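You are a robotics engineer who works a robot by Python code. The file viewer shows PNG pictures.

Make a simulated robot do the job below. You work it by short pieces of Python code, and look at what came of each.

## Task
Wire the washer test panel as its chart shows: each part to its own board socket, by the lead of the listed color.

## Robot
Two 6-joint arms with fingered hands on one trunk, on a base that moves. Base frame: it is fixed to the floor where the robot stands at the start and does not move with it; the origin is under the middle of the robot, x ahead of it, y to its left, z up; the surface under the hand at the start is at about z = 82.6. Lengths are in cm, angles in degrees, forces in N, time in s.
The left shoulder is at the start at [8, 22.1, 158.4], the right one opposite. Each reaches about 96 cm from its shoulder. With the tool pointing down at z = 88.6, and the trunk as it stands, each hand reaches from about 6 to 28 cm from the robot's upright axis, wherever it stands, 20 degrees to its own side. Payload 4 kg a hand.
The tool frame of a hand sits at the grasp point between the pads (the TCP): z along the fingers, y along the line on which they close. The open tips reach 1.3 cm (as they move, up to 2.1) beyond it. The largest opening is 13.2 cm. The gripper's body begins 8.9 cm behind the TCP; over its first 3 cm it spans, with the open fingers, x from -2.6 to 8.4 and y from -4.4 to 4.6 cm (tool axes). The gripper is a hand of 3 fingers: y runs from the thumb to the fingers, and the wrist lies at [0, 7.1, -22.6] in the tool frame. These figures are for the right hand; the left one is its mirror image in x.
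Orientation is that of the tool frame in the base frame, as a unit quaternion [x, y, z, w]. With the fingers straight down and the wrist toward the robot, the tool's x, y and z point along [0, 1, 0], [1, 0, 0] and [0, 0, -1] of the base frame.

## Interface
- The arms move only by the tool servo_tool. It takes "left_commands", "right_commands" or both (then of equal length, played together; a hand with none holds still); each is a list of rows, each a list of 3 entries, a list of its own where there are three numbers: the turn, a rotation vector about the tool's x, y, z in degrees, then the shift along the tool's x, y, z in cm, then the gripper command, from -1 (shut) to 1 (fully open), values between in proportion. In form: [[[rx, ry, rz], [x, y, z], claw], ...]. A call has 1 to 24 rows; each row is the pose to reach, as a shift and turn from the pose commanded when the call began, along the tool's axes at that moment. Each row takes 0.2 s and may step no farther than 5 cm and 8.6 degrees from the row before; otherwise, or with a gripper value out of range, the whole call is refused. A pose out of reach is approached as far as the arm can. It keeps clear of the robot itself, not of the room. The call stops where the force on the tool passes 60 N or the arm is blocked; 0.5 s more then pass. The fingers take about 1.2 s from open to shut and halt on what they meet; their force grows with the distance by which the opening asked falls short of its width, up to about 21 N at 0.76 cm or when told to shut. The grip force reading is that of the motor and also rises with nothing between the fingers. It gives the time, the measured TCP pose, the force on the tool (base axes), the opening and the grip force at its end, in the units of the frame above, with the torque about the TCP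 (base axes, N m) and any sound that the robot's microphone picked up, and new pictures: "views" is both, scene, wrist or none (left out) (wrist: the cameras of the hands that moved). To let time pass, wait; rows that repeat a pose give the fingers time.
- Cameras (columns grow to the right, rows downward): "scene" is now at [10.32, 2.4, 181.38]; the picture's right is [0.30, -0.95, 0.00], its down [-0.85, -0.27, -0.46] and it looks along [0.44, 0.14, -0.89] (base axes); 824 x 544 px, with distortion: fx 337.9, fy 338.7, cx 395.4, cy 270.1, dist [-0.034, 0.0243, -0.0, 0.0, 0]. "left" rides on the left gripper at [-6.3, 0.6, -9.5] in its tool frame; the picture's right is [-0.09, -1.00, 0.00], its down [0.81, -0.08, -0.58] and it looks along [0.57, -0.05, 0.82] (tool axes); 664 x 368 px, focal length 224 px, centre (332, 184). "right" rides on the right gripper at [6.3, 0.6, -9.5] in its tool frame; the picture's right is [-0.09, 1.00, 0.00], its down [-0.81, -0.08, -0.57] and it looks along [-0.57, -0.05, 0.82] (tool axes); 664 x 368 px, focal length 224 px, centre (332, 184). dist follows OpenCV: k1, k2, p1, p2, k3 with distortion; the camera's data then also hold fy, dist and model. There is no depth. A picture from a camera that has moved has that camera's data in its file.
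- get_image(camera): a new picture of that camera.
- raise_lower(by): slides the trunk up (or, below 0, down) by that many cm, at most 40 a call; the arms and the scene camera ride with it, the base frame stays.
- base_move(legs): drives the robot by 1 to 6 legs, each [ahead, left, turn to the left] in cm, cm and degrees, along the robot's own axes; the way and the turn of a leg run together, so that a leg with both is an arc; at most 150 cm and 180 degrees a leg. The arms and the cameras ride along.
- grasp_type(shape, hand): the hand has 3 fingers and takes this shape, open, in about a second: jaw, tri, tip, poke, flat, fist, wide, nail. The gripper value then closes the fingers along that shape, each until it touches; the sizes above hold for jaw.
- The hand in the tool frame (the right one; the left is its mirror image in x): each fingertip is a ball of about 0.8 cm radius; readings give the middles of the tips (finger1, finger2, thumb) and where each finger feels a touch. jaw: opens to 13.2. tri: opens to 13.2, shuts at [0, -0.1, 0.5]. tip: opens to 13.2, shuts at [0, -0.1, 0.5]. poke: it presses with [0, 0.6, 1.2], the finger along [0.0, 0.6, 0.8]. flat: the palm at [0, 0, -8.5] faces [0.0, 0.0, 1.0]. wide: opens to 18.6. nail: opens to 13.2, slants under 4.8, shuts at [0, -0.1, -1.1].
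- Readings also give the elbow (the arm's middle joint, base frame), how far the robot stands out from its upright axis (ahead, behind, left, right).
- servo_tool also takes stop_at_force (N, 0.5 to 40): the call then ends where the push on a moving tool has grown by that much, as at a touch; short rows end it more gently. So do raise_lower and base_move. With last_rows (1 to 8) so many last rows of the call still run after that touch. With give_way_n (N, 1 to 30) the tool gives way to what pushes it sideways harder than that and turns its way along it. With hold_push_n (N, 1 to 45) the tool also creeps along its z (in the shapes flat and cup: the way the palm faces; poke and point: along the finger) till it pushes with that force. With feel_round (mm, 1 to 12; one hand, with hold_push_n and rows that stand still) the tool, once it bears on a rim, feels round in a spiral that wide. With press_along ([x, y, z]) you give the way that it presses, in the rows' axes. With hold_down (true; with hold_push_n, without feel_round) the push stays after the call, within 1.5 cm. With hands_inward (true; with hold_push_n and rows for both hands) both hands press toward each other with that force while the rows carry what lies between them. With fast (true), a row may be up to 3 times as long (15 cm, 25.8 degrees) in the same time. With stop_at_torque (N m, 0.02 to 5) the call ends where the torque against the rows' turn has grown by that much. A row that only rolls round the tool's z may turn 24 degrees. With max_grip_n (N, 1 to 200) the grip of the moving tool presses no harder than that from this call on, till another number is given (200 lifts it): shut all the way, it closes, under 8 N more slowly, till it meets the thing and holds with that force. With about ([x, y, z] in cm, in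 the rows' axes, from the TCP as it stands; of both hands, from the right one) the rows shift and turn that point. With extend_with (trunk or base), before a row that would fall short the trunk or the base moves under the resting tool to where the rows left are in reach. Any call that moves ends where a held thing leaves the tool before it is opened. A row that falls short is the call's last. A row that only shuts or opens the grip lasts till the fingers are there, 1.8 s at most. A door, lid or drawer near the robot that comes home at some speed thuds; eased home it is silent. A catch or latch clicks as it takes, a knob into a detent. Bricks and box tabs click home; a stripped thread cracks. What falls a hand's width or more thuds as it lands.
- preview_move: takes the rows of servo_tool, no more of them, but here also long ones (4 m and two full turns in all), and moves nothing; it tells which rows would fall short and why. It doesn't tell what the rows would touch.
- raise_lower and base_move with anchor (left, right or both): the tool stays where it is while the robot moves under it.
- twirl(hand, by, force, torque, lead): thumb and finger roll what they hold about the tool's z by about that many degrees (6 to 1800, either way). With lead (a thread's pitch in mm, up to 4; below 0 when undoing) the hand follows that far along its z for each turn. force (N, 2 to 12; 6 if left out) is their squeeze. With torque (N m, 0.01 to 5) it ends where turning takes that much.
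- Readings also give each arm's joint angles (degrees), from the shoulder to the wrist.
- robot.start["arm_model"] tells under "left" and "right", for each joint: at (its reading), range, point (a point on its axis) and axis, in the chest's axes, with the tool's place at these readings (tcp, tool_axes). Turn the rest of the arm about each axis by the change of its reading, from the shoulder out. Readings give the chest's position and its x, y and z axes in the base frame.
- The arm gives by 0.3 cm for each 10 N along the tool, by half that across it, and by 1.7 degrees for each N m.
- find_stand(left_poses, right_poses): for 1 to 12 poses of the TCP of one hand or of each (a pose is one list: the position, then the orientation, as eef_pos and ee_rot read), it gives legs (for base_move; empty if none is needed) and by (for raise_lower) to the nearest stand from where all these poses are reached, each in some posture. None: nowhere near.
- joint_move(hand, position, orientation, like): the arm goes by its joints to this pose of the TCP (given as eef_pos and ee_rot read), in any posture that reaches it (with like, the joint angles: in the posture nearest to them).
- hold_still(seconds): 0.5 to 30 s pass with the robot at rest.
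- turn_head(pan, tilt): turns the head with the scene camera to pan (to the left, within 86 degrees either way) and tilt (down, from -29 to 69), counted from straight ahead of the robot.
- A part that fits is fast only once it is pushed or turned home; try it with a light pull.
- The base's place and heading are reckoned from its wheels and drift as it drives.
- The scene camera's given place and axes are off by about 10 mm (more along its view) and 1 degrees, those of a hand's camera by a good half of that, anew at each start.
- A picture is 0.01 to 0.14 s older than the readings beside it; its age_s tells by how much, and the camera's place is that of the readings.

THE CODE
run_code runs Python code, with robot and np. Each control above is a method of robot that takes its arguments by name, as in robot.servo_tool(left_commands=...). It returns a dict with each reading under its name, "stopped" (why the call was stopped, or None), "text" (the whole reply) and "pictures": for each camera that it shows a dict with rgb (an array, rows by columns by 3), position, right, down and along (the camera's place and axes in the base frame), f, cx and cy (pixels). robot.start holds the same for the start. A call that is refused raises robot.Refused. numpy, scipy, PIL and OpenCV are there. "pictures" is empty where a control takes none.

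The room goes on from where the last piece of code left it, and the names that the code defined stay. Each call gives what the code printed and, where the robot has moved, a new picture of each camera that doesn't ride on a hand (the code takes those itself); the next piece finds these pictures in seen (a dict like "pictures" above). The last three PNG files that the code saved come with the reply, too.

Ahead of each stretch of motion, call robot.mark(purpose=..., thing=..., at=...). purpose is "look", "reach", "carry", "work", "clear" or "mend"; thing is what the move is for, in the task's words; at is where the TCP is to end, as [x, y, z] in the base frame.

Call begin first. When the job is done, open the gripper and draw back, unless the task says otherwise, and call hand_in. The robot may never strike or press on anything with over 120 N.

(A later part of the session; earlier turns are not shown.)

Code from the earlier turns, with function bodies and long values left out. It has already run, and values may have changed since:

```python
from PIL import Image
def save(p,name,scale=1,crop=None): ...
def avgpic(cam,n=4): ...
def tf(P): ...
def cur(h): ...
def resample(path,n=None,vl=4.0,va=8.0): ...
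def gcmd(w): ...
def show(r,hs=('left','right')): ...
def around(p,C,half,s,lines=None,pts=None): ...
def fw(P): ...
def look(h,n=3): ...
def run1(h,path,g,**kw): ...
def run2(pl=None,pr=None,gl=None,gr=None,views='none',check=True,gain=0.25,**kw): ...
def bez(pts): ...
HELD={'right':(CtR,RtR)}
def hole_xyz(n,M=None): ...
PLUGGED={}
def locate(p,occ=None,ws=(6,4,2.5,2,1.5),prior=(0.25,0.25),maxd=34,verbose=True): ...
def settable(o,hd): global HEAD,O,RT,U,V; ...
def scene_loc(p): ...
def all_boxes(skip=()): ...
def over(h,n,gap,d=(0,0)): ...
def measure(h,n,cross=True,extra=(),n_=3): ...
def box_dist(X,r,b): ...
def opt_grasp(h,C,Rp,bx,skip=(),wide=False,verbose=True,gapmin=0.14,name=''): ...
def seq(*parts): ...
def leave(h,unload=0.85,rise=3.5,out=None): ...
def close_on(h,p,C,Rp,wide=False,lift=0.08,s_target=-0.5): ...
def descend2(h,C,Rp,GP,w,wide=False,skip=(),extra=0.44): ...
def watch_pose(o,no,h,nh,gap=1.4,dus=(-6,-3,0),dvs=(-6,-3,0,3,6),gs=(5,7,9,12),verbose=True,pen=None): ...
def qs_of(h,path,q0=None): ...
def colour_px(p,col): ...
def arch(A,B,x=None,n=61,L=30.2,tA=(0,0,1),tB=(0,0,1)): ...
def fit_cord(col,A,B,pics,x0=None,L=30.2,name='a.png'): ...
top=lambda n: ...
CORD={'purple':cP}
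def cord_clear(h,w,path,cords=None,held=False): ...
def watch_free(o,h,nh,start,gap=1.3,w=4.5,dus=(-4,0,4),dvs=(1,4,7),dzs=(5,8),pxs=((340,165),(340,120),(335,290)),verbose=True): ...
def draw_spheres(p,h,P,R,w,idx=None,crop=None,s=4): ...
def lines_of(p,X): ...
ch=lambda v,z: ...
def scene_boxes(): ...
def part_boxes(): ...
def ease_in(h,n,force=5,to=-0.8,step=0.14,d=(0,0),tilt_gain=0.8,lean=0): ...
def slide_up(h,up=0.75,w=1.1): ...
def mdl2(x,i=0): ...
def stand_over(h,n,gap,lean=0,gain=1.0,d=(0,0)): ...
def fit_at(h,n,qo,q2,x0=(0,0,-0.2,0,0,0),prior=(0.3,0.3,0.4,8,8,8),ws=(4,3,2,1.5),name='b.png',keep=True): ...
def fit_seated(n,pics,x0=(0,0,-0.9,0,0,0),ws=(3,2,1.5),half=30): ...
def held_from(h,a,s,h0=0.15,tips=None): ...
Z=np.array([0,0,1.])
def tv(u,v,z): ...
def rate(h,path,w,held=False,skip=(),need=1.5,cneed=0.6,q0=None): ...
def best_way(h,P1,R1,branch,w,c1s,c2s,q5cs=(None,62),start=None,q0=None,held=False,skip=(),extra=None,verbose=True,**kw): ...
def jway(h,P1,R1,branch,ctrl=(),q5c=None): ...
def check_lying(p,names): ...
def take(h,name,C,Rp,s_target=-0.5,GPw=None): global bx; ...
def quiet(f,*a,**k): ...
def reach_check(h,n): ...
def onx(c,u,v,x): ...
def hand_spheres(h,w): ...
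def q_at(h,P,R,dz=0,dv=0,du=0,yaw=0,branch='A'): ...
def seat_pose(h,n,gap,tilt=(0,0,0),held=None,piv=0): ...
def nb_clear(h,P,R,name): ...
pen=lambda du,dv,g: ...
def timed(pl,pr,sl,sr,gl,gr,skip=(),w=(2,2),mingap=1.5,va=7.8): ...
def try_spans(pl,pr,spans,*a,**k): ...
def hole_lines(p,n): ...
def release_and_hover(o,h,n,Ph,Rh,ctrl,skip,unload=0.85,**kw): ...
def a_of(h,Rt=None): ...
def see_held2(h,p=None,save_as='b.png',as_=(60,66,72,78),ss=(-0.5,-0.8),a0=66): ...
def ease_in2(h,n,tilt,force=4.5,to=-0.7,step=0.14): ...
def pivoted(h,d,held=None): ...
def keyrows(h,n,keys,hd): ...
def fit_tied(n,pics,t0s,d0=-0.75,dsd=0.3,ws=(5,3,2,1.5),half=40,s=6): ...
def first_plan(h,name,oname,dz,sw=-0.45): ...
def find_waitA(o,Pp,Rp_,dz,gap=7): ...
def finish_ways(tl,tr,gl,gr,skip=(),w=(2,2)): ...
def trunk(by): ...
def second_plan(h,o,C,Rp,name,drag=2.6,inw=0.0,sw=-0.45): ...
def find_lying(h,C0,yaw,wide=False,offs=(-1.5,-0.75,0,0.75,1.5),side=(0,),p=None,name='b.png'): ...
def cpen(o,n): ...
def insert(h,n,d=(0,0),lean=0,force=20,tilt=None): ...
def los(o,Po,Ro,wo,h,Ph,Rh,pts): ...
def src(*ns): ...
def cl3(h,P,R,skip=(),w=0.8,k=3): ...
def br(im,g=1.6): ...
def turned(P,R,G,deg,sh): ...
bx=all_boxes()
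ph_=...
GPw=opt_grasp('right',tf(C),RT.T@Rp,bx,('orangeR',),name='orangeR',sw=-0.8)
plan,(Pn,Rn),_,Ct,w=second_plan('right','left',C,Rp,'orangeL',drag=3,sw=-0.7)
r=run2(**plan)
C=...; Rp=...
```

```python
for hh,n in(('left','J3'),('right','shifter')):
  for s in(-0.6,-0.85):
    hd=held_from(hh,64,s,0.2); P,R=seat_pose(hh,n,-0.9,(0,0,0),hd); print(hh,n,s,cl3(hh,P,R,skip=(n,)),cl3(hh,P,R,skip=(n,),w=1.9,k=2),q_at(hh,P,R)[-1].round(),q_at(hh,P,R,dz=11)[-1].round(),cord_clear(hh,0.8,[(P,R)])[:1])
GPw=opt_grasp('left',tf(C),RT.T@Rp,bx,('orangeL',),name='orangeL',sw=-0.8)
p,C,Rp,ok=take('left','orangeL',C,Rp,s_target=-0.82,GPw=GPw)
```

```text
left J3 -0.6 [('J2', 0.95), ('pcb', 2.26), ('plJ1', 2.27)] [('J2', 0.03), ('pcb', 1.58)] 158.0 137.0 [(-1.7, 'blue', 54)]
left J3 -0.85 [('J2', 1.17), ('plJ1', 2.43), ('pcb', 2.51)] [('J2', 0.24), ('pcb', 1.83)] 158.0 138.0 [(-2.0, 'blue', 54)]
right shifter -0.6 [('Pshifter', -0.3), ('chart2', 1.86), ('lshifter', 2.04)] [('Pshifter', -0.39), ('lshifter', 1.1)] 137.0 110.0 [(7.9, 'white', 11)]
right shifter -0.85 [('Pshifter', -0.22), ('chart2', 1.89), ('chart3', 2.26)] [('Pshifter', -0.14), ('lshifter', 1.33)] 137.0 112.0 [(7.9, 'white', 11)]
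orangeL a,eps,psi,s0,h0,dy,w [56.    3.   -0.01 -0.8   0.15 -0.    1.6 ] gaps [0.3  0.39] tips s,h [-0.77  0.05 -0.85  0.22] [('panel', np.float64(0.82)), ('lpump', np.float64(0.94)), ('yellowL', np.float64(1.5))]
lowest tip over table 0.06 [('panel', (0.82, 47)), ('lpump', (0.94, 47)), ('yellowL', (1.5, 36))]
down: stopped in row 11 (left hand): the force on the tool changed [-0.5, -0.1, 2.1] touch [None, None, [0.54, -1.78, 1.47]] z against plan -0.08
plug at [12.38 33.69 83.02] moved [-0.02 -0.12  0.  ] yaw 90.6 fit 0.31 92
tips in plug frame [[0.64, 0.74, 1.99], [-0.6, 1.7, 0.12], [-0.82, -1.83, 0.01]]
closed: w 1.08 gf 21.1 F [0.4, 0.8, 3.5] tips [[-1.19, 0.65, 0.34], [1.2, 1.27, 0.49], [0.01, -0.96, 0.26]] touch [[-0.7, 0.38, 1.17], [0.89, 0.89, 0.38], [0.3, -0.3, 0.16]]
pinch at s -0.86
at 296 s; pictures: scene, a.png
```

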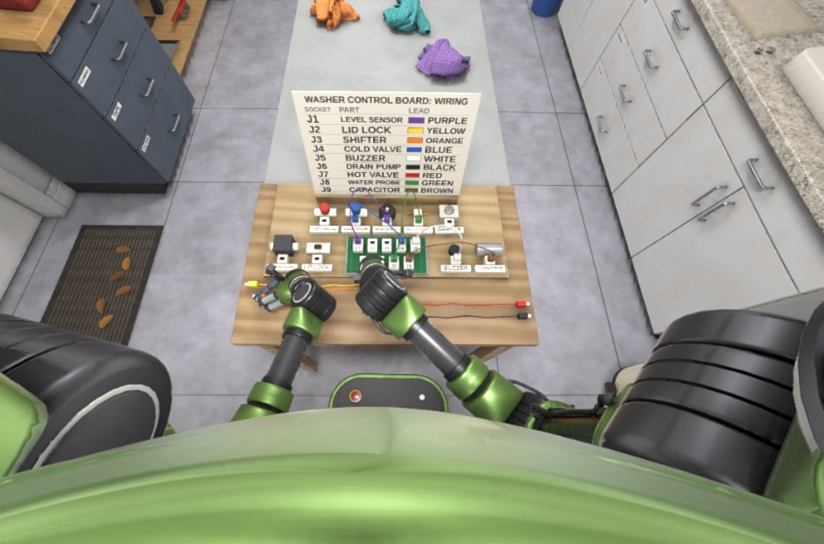

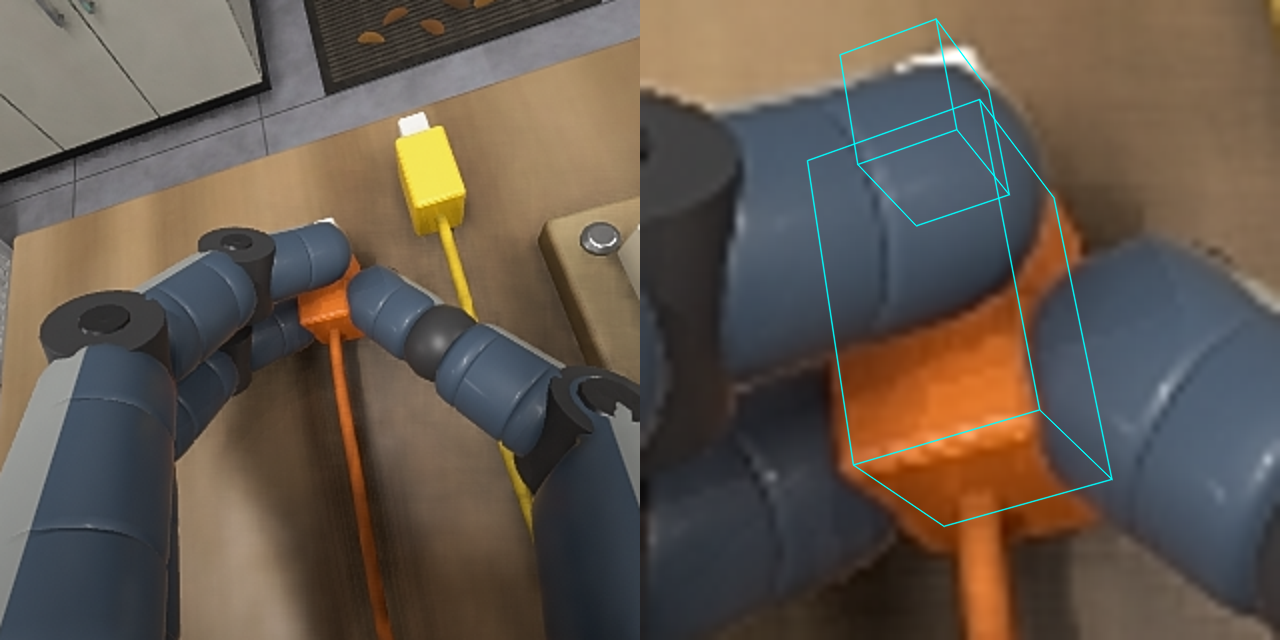

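```python
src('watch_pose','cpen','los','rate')
HELD['left']=held_from('left',64,-0.78,0.2); HELD['right']=held_from('right',64,-0.85,0.2)
print(bx['Pshifter'])
```

```text
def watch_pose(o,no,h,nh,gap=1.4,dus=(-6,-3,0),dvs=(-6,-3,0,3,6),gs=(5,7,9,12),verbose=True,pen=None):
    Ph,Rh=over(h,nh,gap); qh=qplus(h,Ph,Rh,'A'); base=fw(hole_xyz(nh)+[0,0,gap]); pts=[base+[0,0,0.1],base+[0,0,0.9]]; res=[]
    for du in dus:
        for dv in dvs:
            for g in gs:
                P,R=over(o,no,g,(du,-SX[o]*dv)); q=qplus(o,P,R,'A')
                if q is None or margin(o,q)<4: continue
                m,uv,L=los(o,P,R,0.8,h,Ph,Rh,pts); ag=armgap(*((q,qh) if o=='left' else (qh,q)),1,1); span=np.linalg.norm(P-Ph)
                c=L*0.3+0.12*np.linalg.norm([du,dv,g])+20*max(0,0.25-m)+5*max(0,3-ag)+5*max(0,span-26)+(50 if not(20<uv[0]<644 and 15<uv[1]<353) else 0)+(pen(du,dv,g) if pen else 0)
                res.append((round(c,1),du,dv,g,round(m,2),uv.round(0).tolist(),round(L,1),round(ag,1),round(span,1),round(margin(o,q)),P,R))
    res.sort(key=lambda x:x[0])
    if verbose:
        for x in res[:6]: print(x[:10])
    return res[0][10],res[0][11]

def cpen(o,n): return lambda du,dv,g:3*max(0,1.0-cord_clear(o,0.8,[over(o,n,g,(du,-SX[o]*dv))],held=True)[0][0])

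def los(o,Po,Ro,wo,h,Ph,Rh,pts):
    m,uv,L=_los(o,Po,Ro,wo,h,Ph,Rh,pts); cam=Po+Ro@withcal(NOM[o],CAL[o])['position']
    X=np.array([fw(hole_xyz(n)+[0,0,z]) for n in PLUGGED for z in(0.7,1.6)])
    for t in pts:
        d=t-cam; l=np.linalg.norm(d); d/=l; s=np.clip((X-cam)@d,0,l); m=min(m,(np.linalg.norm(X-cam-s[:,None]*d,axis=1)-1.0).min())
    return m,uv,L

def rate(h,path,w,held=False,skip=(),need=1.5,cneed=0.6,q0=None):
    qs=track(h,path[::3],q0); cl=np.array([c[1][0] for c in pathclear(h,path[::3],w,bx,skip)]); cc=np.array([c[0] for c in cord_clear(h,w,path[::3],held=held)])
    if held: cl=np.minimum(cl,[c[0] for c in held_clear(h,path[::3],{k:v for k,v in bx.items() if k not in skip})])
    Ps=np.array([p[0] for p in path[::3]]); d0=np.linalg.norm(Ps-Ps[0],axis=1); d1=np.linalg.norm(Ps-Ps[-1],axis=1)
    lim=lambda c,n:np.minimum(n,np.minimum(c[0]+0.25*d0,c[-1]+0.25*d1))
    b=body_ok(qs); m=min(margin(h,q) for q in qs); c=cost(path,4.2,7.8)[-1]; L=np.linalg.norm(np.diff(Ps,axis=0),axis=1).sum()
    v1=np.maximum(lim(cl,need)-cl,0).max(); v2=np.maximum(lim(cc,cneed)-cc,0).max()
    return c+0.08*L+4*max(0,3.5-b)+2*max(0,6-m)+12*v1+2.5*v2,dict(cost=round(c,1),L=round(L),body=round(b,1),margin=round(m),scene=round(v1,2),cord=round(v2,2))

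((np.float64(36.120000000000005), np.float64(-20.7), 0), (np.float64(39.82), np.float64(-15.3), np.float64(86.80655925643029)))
at 296 s; pictures: none, as the robot has not moved
```

```python
PL1,RL1=over('left','J3',1.4); print(q_at('left',PL1,RL1), q_at('left',*over('left','J3',4,(-8,2.5))))
print('near shifter'); Pa,Ra=watch_pose('right','shifter','left','J3',dus=(-3,0),dvs=(-3,0,2),gs=(2.5,4,6,9),pen=cpen('right','shifter'))
print('front'); Pb,Rb=watch_pose('right','shifter','left','J3',dus=(-22,-20,-18),dvs=(-12,-9,-6,-3,0),gs=(2.5,4,6,9),pen=cpen('right','shifter'))
```

```text
[ -9.57   6.19   0.    89.28  38.85 -57.76 160.95] [ -7.9   -6.35   0.   107.51  37.83 -63.26 163.52]
near shifter
(np.float64(8.8), -3, -3, 2.5, np.float64(0.79), [321.0, 213.0], np.float64(27.2), np.float64(13.3), np.float64(16.8), 26)
(np.float64(8.9), 0, -3, 2.5, np.float64(1.02), [344.0, 218.0], np.float64(28.2), np.float64(13.6), np.float64(17.7), 27)
(np.float64(9.0), -3, -3, 4, np.float64(0.49), [323.0, 201.0], np.float64(27.8), np.float64(13.2), np.float64(17.0), 24)
(np.float64(9.2), 0, -3, 4, np.float64(0.98), [344.0, 207.0], np.float64(28.8), np.float64(13.5), np.float64(17.9), 25)
(np.float64(9.4), -3, 0, 2.5, np.float64(0.62), [313.0, 219.0], np.float64(29.9), np.float64(16.3), np.float64(19.7), 28)
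(np.float64(9.5), 0, 0, 2.5, np.float64(0.85), [334.0, 224.0], np.float64(30.8), np.float64(16.6), np.float64(20.5), 29)
front
(np.float64(8.7), -18, -12, 4, np.float64(1.09), [167.0, 107.0], np.float64(20.1), np.float64(8.1), np.float64(13.5), 11)
(np.float64(8.9), -20, -12, 2.5, np.float64(1.11), [121.0, 112.0], np.float64(20.2), np.float64(8.5), np.float64(15.0), 13)
(np.float64(9.1), -20, -12, 4, np.float64(1.04), [133.0, 96.0], np.float64(20.9), np.float64(9.1), np.float64(15.2), 11)
(np.float64(9.1), -18, -12, 6, np.float64(1.0), [179.0, 87.0], np.float64(21.3), np.float64(8.8), np.float64(14.1), 9)
(np.float64(9.2), -18, -9, 4, np.float64(1.2), [175.0, 132.0], np.float64(22.5), np.float64(10.4), np.float64(15.4), 16)
(np.float64(9.4), -22, -12, 2.5, np.float64(1.06), [81.0, 100.0], np.float64(21.1), np.float64(9.7), np.float64(16.8), 13)
at 296 s; pictures: none, as the robot has not moved
```

```python
PR1,RR1=over('right','shifter',3.0,(-0.5,1.5)); print(los('right',PR1,RR1,0.8,'left',PL1,RL1,[fw(hole_xyz('J3')+[0,0,z]) for z in(0.1,1.4,2.3)]),cl3('right',PR1,RR1))
pl=best_way('left',PL1,RL1,'A',0.8,[(0,-6,7),(-2,-10,8),(0,-12,10),(2,-4,12)],[(-12,3,3),(-16,4,3),(-14,6,5),(-10,2,5)],held=True,cneed=-3)
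pr=best_way('right',PR1,RR1,'A',0.8,[(-2,-8,12),(0,-14,16),(2,-12,20),(0,-20,14)],[(-4,0,22),(-2,-2,26),(-6,-3,18),(0,-6,20)],held=True)
```

```text
(np.float64(0.5104354860537275), array([335.88, 212.04]), np.float64(30.020072444519045)) [('chart4', 3.19), ('chart3', 3.45), ('Pshifter', 3.52)]
left 24.1 ((-2, -10, 8), (-16, 4, 3), 62) {'cost': 20.8, 'L': 41.0, 'body': 14.3, 'margin': 11.0, 'scene': 0.0, 'cord': 0.0}
left 24.2 ((0, -6, 7), (-16, 4, 3), 62) {'cost': 21.0, 'L': 40.0, 'body': 13.1, 'margin': 11.0, 'scene': 0.0, 'cord': 0.0}
right 22.2 ((0, -20, 14), (-6, -3, 18), 62) {'cost': 18.6, 'L': 45.0, 'body': 6.4, 'margin': 7.0, 'scene': 0.0, 'cord': 0.0}
right 23.7 ((-2, -8, 12), (-6, -3, 18), None) {'cost': 19.8, 'L': 43.0, 'body': 7.5, 'margin': 11.0, 'scene': 0.0, 'cord': 0.2}
at 296 s; pictures: none, as the robot has not moved
```

```python
plan=try_spans(pl,pr,[((0,24),(2,24)),((0,22),(3,24)),((0,23),(1,24))],-1,-1,w=(0.8,0.8))
print([cord_clear('left',0.8,[p_],held=True)[0][:2] for p_ in plan['pl']][10:])
print([cord_clear('right',0.8,[p_],held=True)[0][0] for p_ in plan['pr']])
print([tf(p_[0]).round(0).tolist() for p_ in plan['pl']][::2]); print([tf(p_[0]).round(0).tolist() for p_ in plan['pr']][::2])
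```

```text
rows 24 arm gap 5.0 margins 11 9 body 14 7
 clear L ('table', (0.49, 0)) R ('chart4', (3.19, 47)) TCP span max 36.3 end q [-10.   6.   0.  89.  39. -58. 161.] [  8.  17.   0.  77.  48. -71. 145.]
 fast False max turn 8.1 min|q6| 1.4 3.9 spans [29, 29, 29, 30, 31, 31, 32, 32, 32, 32, 33, 33, 35, 36, 36, 35, 33, 30, 28, 25, 23, 22, 20, 19]
[(9.0, ''), (9.0, ''), (9.0, ''), (9.0, ''), (9.0, ''), (9.0, ''), (9.0, ''), (8.6, 'purple'), (6.4, 'purple'), (4.4, 'green'), (2.5, 'blue'), (0.6, 'blue'), (-0.9, 'blue'), (-1.5, 'blue')]
[7.4, 7.4, 6.8, 6.5, 6.7, 7.3, 7.7, 7.0, 6.3, 5.7, 5.1, 4.6, 3.3, 0.7, 1.9, 1.8, 1.9, 2.5, 3.2, 3.9, 4.6, 5.4, 6.2, 6.5]
[[12.0, 32.0, 84.0], [12.0, 31.0, 85.0], [12.0, 29.0, 87.0], [12.0, 27.0, 88.0], [12.0, 24.0, 89.0], [12.0, 22.0, 89.0], [13.0, 18.0, 90.0], [14.0, 15.0, 91.0], [15.0, 10.0, 91.0], [19.0, 6.0, 91.0], [23.0, 3.0, 91.0], [27.0, 1.0, 90.0]]
[[12.0, 3.0, 88.0], [13.0, 2.0, 89.0], [13.0, -1.0, 92.0], [13.0, -4.0, 94.0], [14.0, -7.0, 96.0], [16.0, -10.0, 98.0], [19.0, -14.0, 101.0], [26.0, -18.0, 102.0], [29.0, -18.0, 100.0], [31.0, -18.0, 98.0], [33.0, -18.0, 95.0], [34.0, -17.0, 92.0]]
at 296 s; pictures: scene
```

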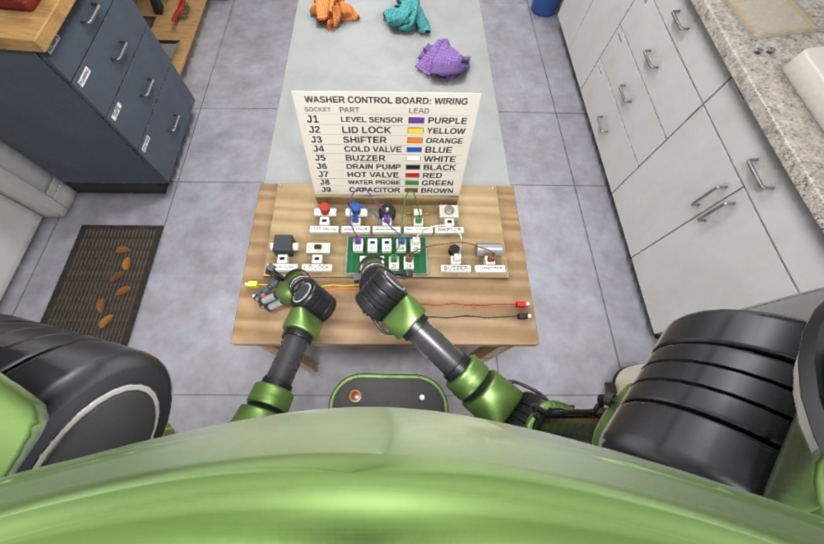

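```python
PR1,RR1=over('right','shifter',4,(-19,10)); print(los('right',PR1,RR1,0.8,'left',PL1,RL1,[fw(hole_xyz('J3')+[0,0,z]) for z in(0.1,1.4,2.3)]),cl3('right',PR1,RR1),cord_clear('right',0.8,[(PR1,RR1)],held=True))
pl=best_way('left',PL1,RL1,'A',0.8,[(0,-6,7),(-2,-10,8),(0,-14,9)],[(-12,3,3),(-16,4,3),(-14,6,5)],held=True,cneed=-3)
pr=best_way('right',PR1,RR1,'A',0.8,[(-2,-2,4),(0,-4,6),(-4,0,4)],[(-4,2,2),(-2,0,3),(-6,0,2)],held=True)
plan=try_spans(pl,pr,[((0,24),(0,22)),((0,23),(1,24))],-1,-1,w=(0.8,0.8))
print([cord_clear('right',0.8,[p_],held=True)[0][0] for p_ in plan['pr']])
```

```text
(np.float64(0.8722771012883719), array([161.36, 114.11]), np.float64(22.77744145883602)) [('plJ9', 5.96), ('J9', 6.52), ('pcb', 7.66)] [(2.5, 'brown', 57)]
left 24.1 ((-2, -10, 8), (-16, 4, 3), 62) {'cost': 20.8, 'L': 41.0, 'body': 14.3, 'margin': 11.0, 'scene': 0.0, 'cord': 0.0}
left 24.2 ((0, -6, 7), (-16, 4, 3), 62) {'cost': 21.0, 'L': 40.0, 'body': 13.1, 'margin': 11.0, 'scene': 0.0, 'cord': 0.0}
right 13.9 ((-4, 0, 4), (-6, 0, 2), 62) {'cost': 12.6, 'L': 17.0, 'body': 17.8, 'margin': 11.0, 'scene': 0.0, 'cord': 0.0}
right 14.0 ((-2, -2, 4), (-4, 2, 2), 62) {'cost': 12.8, 'L': 15.0, 'body': 19.5, 'margin': 11.0, 'scene': 0.0, 'cord': 0.0}
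rows 24 arm gap 5.1 margins 11 13 body 14 18
 clear L ('table', (0.49, 0)) R ('yellowR', (4.17, 36)) TCP span max 29.3 end q [-10.   6.   0.  89.  39. -58. 161.] [ -3. -12.   0. 113.  42. -68. 157.]
 fast False max turn 8.1 min|q6| 1.4 3.8 spans [29, 29, 28, 27, 26, 25, 24, 23, 23, 22, 21, 22, 23, 22, 21, 20, 18, 17, 15, 14, 14, 14, 15, 15]
[7.5, 7.7, 8.0, 8.2, 8.4, 8.7, 9.0, 9.0, 9.0, 9.0, 9.0, 9.0, 8.9, 8.0, 7.2, 6.5, 5.7, 4.8, 4.1, 3.5, 3.0, 2.5, 2.5, 2.5]
at 296 s; pictures: scene
```

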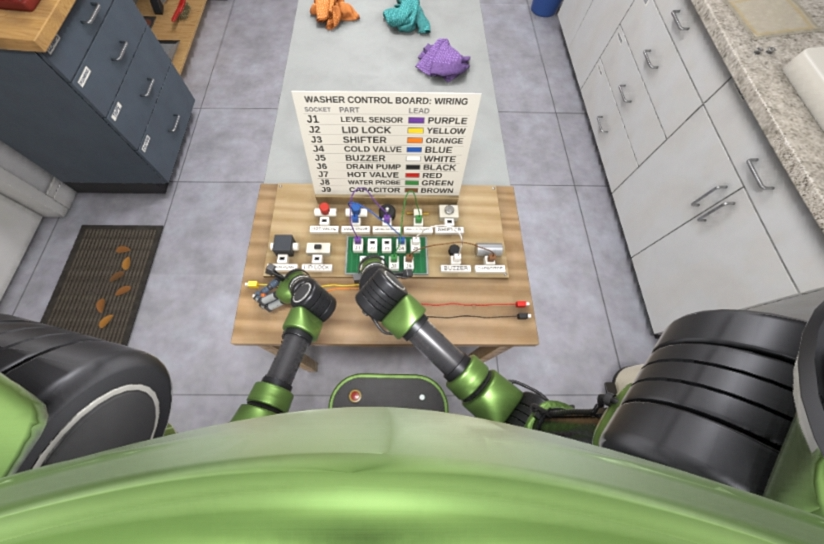

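```python
robot.mark(purpose='carry',thing='orange lead to J3 and shifter sockets',at=[float(x) for x in PL1])
r=run2(**plan); show(r)
if not r['stopped']:
    see_held2('left'); qo,qx,off=measure('left','J3'); save(qx[0],'c.png',2)
```

```text
t 301.8 stopped None
left TCP(table) [28.07  0.61 89.86] F [0.3, 0.7, -0.4] w 0.76 gf 21.2 q [-9.7, 6.0, 0.0, 89.3, 38.9, -57.9, 161.4] tips [[-1.17, 0.13, 0.03], [1.2, 1.5, 0.58], [-0.04, -0.72, 0.11]]
right TCP(table) [16.03 -8.66 92.47] F [0.0, -0.2, 0.3] w 0.42 gf 21.1 q [-2.7, -12.5, 0.0, 113.1, 41.6, -67.2, 157.4] tips [[1.12, -0.18, 0.04], [-1.11, 1.15, 0.42], [0.0, -1.02, 0.35]]
   left_touch : [None, [0.85, 1.1, 0.48], [0.14, -0.31, 0.24]]
   right_touch : [None, [-0.9, 0.73, 0.39], [-0.2, -0.44, 0.29]]
   left joints allow a turn about the tool's z of : [110.0, 0.0]
   right joints allow a turn about the tool's z of : [10.0, -80.0]
score 20.2 scale 0.957 sd [0.04 0.03 0.08 1.07 0.87 1.03] n 28 med px 0.13 a 70.9    tips in plug frame [[-0.32, -1.15, 1.51], [-0.8, 1.27, 0.19], [-0.63, -1.31, 0.13]] nose tip in tool [-0.34  0.15  2.97] 
left fused: change [ 0.03  0.03 -0.   -0.63 -3.32  1.95] k [0.967, 1.054] a 67.9 cross pts [68] tips [[-0.3, -1.18, 1.52], [-0.78, 1.27, 0.25], [-0.69, -1.32, 0.16]]
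nose against J3 [ 0.17 -0.37  1.48] tilt [-5.32 -5.05  5.1 ]
at 302 s; pictures: scene, b.png, a.png, c.png
```

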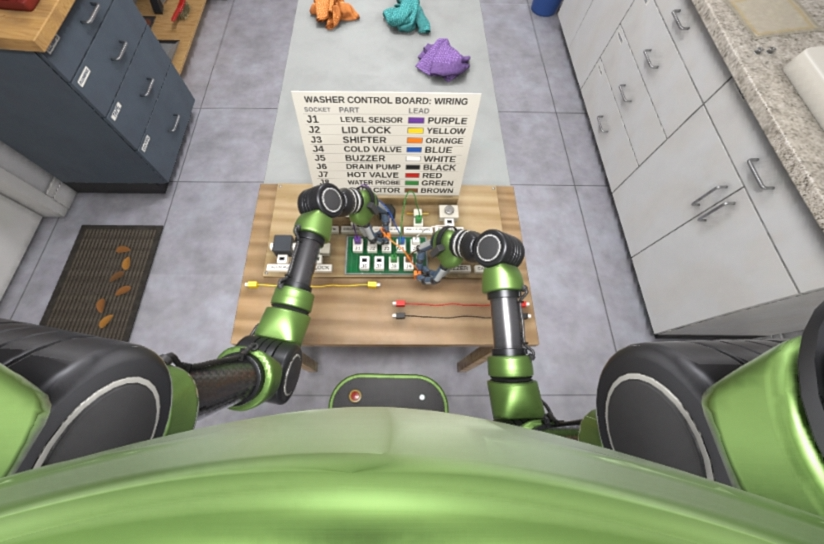

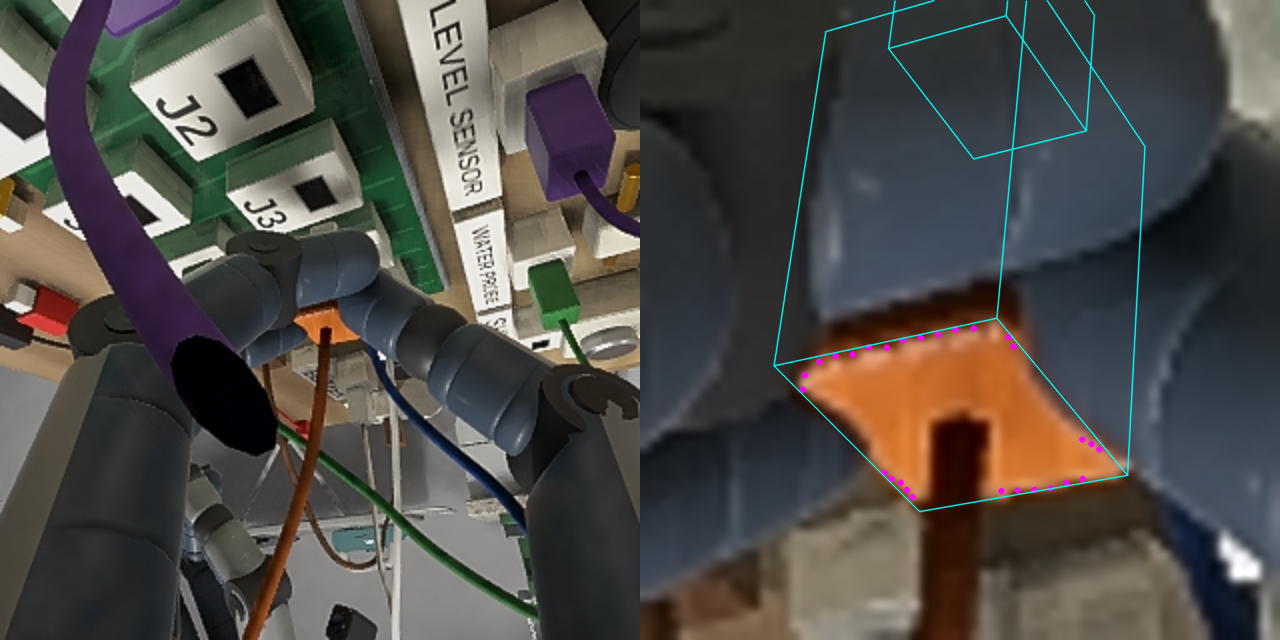

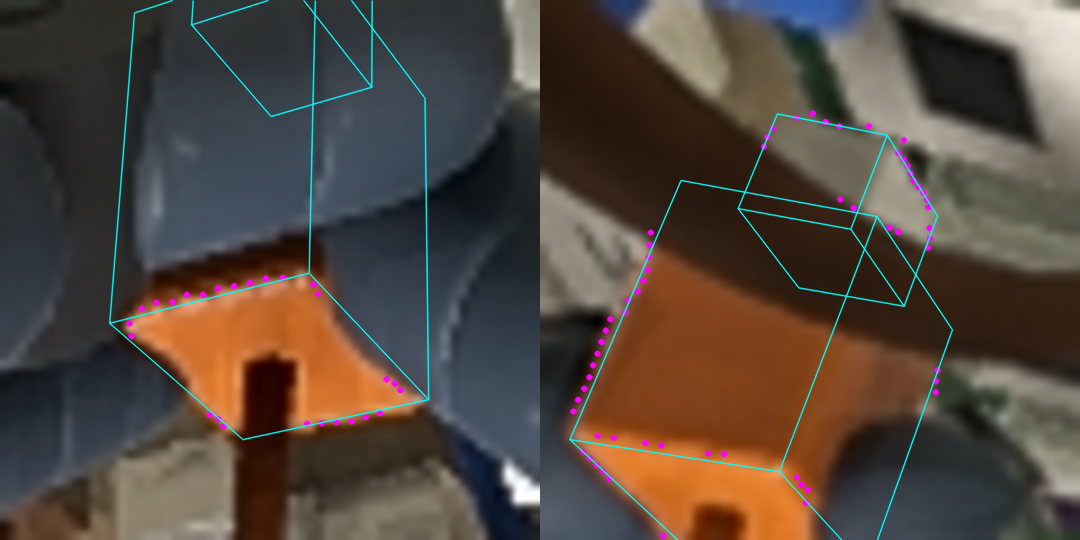

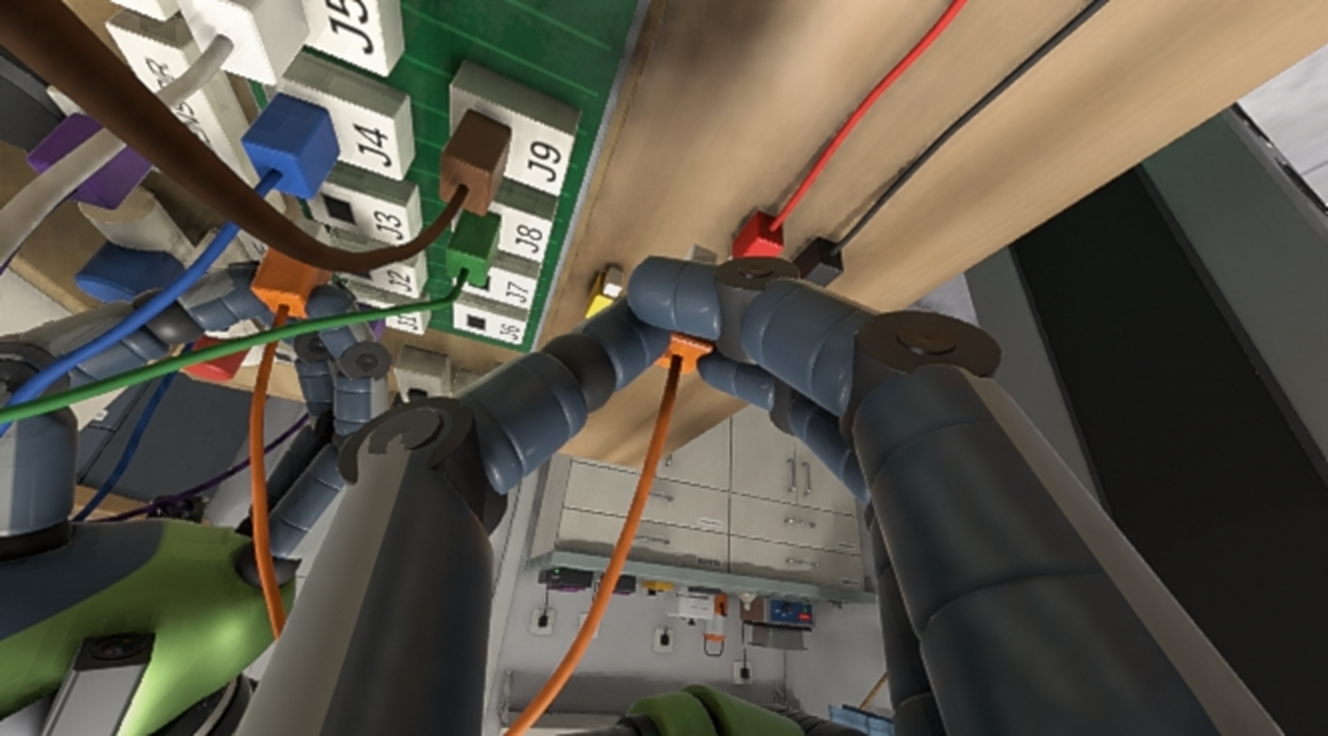

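```python
h='left'; P1,R1=stand_over(h,'J3',0.5); print(q_at(h,P1,R1))
robot.mark(purpose='work',thing='orange plug into J3 socket',at=[float(x) for x in over(h,'J3',-0.9)[0]])
r=run1(h,resample([cur(h),(P1,R1)],3),-1,stop_at_force=5); print(r['stopped'],r['left_contact_force'])
qo,qx,off=measure('left','J3')
x=fit_at('left','J3',qo,qx[0],x0=tuple(off)+(0,0,0),keep=False,ws=(2.5,2,1.5))
```

```text
[-10.9   11.31   0.    83.3   35.22 -64.31 161.05]
None [0.2, 0.0, 0.3]
left fused: change [-0.02 -0.02  0.02  1.75  1.27  0.1 ] k [0.957, 1.027] a 69.2 cross pts [85] tips [[-0.32, -1.11, 1.52], [-0.76, 1.29, 0.17], [-0.68, -1.29, 0.16]]
nose against J3 [0.03 0.03 0.52] tilt [-1.14 -0.03 -1.71]
nose, tilt [ 0.02  0.01  0.52 -0.98  1.06 -2.23] med 0.24 87 tips [[-0.34, -1.07, 1.56], [-0.74, 1.33, 0.19], [-0.71, -1.26, 0.2]]
at 303 s; pictures: scene, a.png, b.png
```

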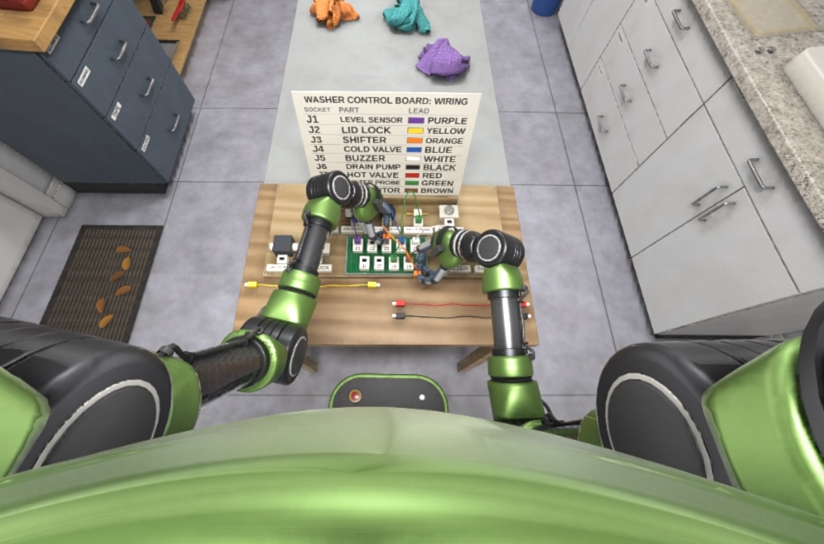

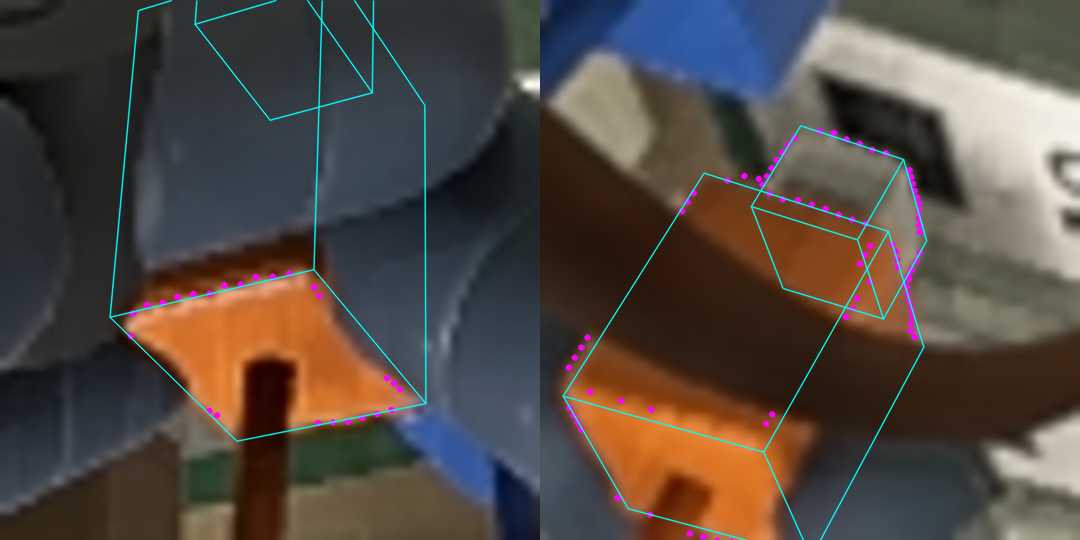

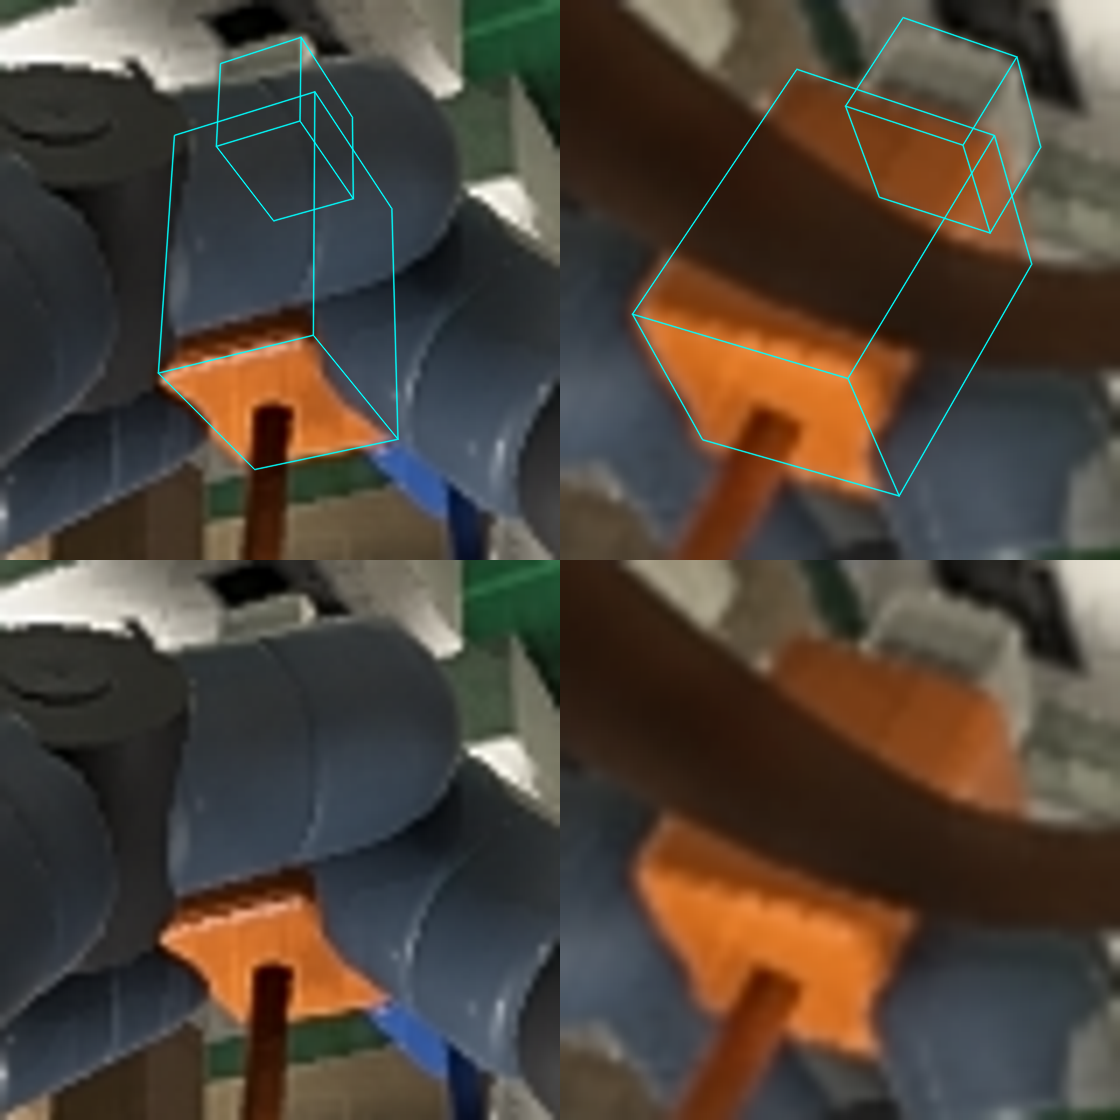

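```python
r,ok=insert('left','J3')
if ok:
    qr=locate(look('right',4),verbose=False); Image.fromarray(fit_tied('J3',[qr],[(0,0,0)],half=34,s=8)).save('b.png')
```

```text
rows 11 | stopped in row 9 (left F [-0.9, 0.0, 0.9] heard None touch [None, [0.91, 1.16, 0.47], [0.05, -0.09, 0.29]]
left fused: change [-0.03  0.02  0.06 -0.97 -0.52  0.69] k [0.966, 1.049] a 68.8 cross pts [85] tips [[-0.29, -1.15, 1.45], [-0.71, 1.28, 0.15], [-0.65, -1.13, 0.12]]
nose against J3 [-0.    0.08 -0.19] tilt [0.15 0.78 0.38]
push:  F [-2.7, 0.7, 15.7] heard snap tips [[-1.17, 0.13, 0.03], [1.16, 1.63, 0.51], [-0.01, -0.47, -0.06]] touch [None, [0.96, 1.19, 0.46], [0.03, 0.06, 0.04]]
J3 depth, tilt [ -0.84   1.7    4.22 -11.33] med 0.26 57
at 308 s; pictures: scene, a.png, b.png
```

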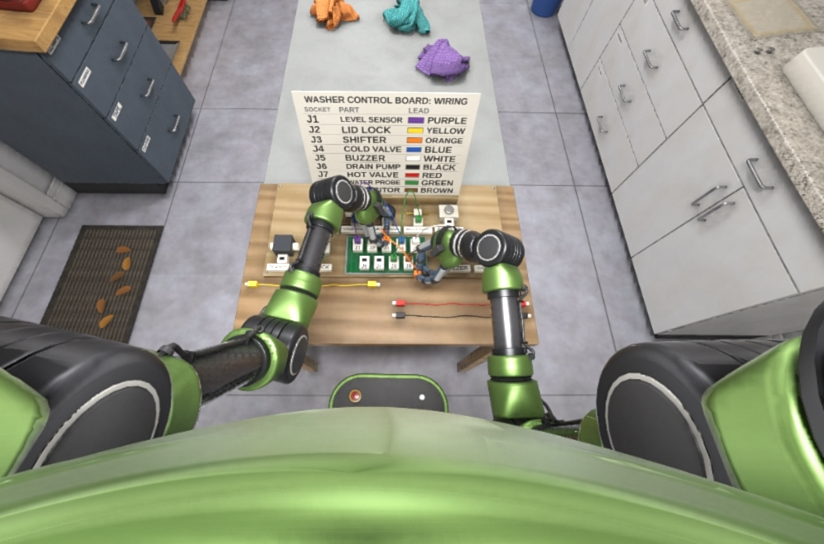

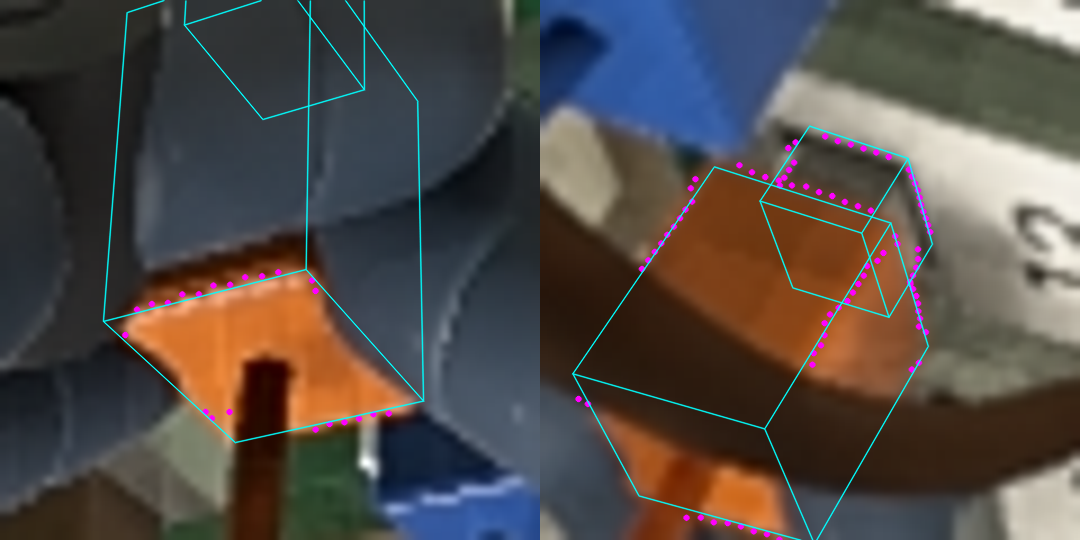

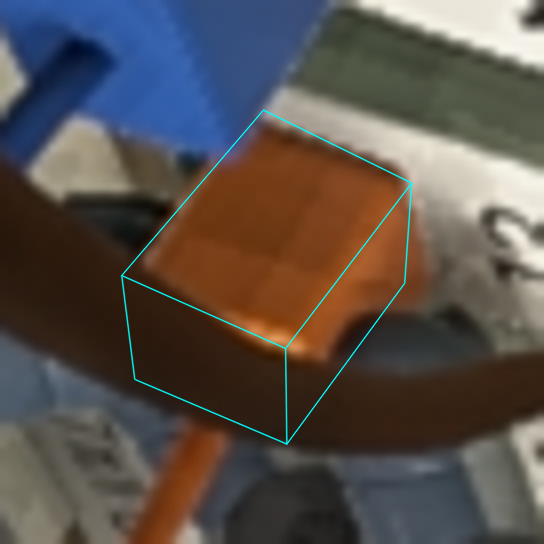

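```python
PLUGGED['J3']='orange'; bx=all_boxes()
see_held2('right')
for g in (-0.9,):
  for ln in (0,3,6):
    P,R=seat_pose('right','shifter',g,(0,-ln,0)); S=hand_spheres('right',0.8); X=np.array([tf(x) for x in P+S[:,:3]@R.T]); d=box_dist(X,S[:,3],bx['Pshifter']); print(ln,[(int(i),d[i].round(2),X[i].round(2).tolist()) for i in np.argsort(d)[:3]])
p=look('left',4); p['position']=p['position']+Z*0.75; p['tcp']=(p['tcp'][0]+Z*0.75,p['tcp'][1]); ql=locate(p,ws=(8,6,4,2.5,2,1.5),prior=(0.4,0.4),verbose=True)
(u0,v0,_),(u1,v1,z1)=bx['Pshifter']; rect=lambda z:[fw(np.array(c+[z])) for c in([u0,v0],[u1,v0],[u1,v1],[u0,v1],[u0,v0])]
cS=fw(np.array([37,-18,85.5])); sp_=avgpic('scene',6); ps=scene_loc(sp_)
Image.fromarray(np.hstack([around(q_,cS,hf_,s_,lines_of(q_,rect(z1))+lines_of(q_,rect(85.9))) for q_,hf_,s_ in((ql,40,6),(ph_,40,6),(ps,20,12))])).save('a.png')
```

```text
score 18.2 scale 0.963 sd [0.05 0.05 0.09 1.17 0.92 1.5 ] n 21 med px 0.11 a 64.1    tips in plug frame [[-0.55, 0.97, 1.58], [-0.87, -1.28, 0.18], [-0.95, 1.25, 0.24]] nose tip in tool [0.51 0.42 3.13] 
0 [(18, np.float64(0.13), [35.3, -19.7, 87.25]), (36, np.float64(0.31), [35.45, -18.37, 87.69]), (37, np.float64(0.46), [35.74, -18.38, 88.03])]
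3 [(18, np.float64(0.28), [35.16, -19.7, 87.3]), (36, np.float64(0.45), [35.29, -18.37, 87.74]), (37, np.float64(0.59), [35.56, -18.38, 88.09])]
6 [(18, np.float64(0.42), [35.02, -19.7, 87.33]), (36, np.float64(0.59), [35.12, -18.37, 87.78]), (37, np.float64(0.72), [35.38, -18.38, 88.15])]
located: shift [ 0.05 -0.01 -0.12] turn [-0.21  0.11  0.14] n 155 med px 0.25 sd [0.02 0.02 0.01]
at 308 s; pictures: b.png, a.png
```

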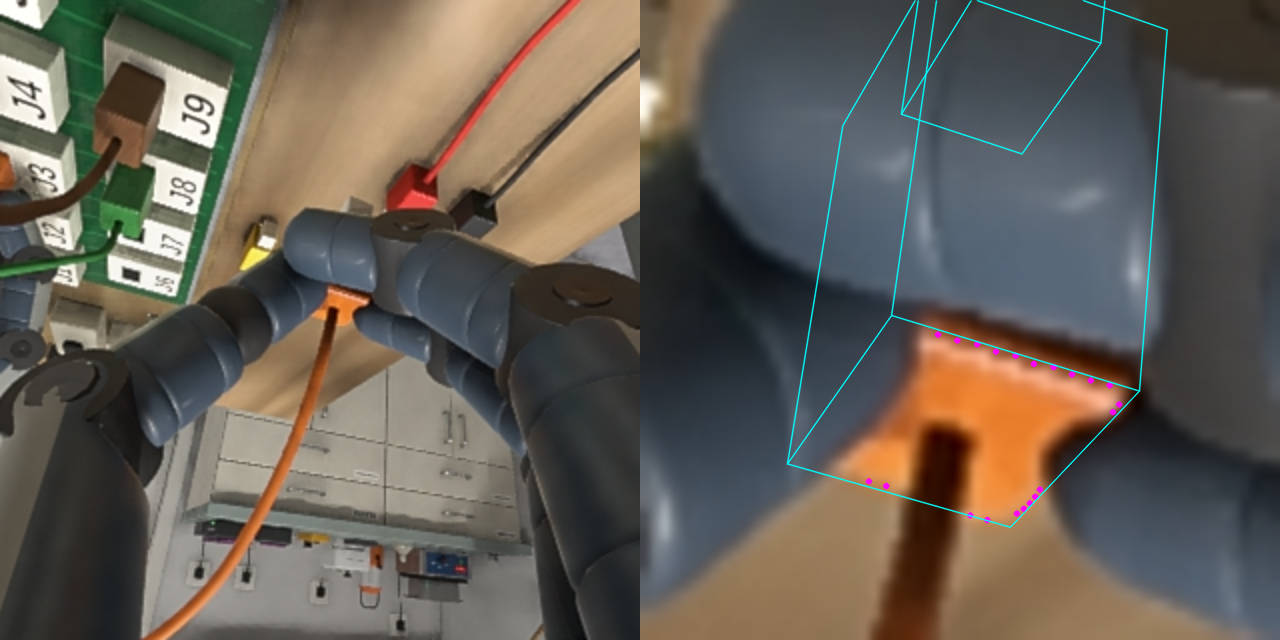

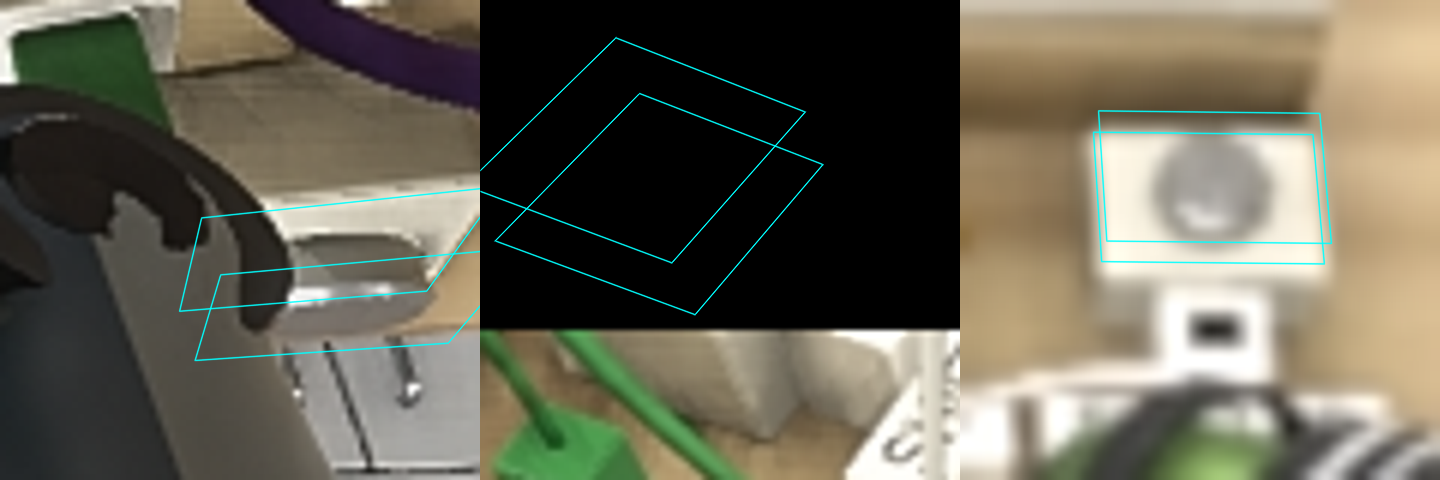

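```python
(u0,v0,_),(u1,v1,z1)=bx['Pshifter']
Ph,Rh=over('right','shifter',1.4)
pr=best_way('right',Ph,Rh,'A',0.8,[(0,-3,16),(2,-4,18),(-1,-2,20),(2,-5,14)],[(-4,0,18),(-2,1,22),(-6,1,18),(-3,2,16)],held=True,cneed=1.0)
a0,a1=leave('left',0.85)
Po,Ro=watch_free('left','right','shifter',a0,w=2.0,dus=(-10,-7,-4,0),dvs=(0,2,4),dzs=(3,5,8))
print(tf(Po))
```

```text
right 11.3 ((2, -5, 14), (-4, 0, 18), None) {'cost': 8.3, 'L': 35.0, 'body': 50.1, 'margin': 8.0, 'scene': 0.0, 'cord': 0.1}
right 11.4 ((2, -5, 14), (-6, 1, 18), None) {'cost': 8.2, 'L': 34.0, 'body': 50.3, 'margin': 8.0, 'scene': 0.0, 'cord': 0.2}
[10.7, -7, 2, 3, None, 0.9, [540.0, 218.0], 32.5, 19.2, 0, 2.59, 1.8, 7]
[11.0, -7, 2, 5, None, 1.05, [532.0, 201.0], 33.3, 19.8, 0, 4.15, 1.5, 5]
[11.3, -10, 2, 3, None, 1.1, [579.0, 214.0], 33.5, 20.4, 0, 2.97, 2.6, 5]
[21.24  2.51 90.51]
at 308 s; pictures: none, as the robot has not moved
```

```python
P0,R0=a0; Po=P0+tv(-7,2.5,3.5); f_=bez([P0,P0+tv(0.3,1.5,2.5),P0+tv(0,4.2,4),Po]); pl=[(f_(s),R0) for s in np.linspace(0,1,31)]
print(los('left',Po,R0,1.9,'right',Ph,Rh,[fw(hole_xyz('shifter')+[0,0,z]) for z in(0.1,1.4,2.8)]))
plan=try_spans(pl,pr,[((4,16),(1,16)),((4,18),(1,18))],lambda i:-1 if i==0 else gcmd(1.9),-1,skip=('J3','plJ3'),w=(1.9,0.8))
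leg={'orange':np.array([fw(top('J3')+[0,0,z]) for z in np.linspace(0,7,15)])}
print(type(CORD['brown']),np.shape(CORD['brown']),np.round(CORD['brown'][0],1))
print([cl3('left',*p_,w=1.9,k=1) for p_ in plan['pl'][3:10]])
print([cord_clear('right',0.8,[p_],held=True)[0][0] for p_ in plan['pr']],[tf(p_[0]).round(0).tolist() for p_ in plan['pr']][::2])
```

```text
(np.float64(0.879094249139907), array([537.03, 215.3 ]), np.float64(33.15735393247222))
rows 16 arm gap 11.2 margins 7 8 body 68 50
 clear L ('J2', (0.36, 18)) R ('Pshifter', (2.07, 18)) TCP span max 25.6 end q [-10.  -0.   0. 101.  33. -70. 165.] [ 10.  16.   0.  77.  48. -67. 143.]
 fast False max turn 0.4 min|q6| 6.0 6.0 spans [16, 17, 17, 18, 19, 21, 22, 23, 23, 24, 24, 24, 24, 25, 25, 26]
<class 'numpy.ndarray'> (61, 3) [22.1 -6.  87.8]
[[('plJ3', 0.06)], [('plJ3', 0.03)], [('plJ3', 0.29)], [('plJ3', 0.98)], [('plJ3', 1.32)], [('plJ3', 1.74)], [('plJ3', 2.17)]]
[2.5, 3.1, 3.7, 3.6, 3.7, 3.6, 2.7, 1.0, 1.8, 3.3, 4.4, 5.3, 6.1, 6.6, 6.8, 7.1] [[16.0, -9.0, 93.0], [17.0, -10.0, 95.0], [18.0, -12.0, 99.0], [22.0, -14.0, 103.0], [27.0, -17.0, 103.0], [31.0, -18.0, 99.0], [33.0, -19.0, 95.0], [34.0, -19.0, 91.0]]
at 308 s; pictures: scene
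```

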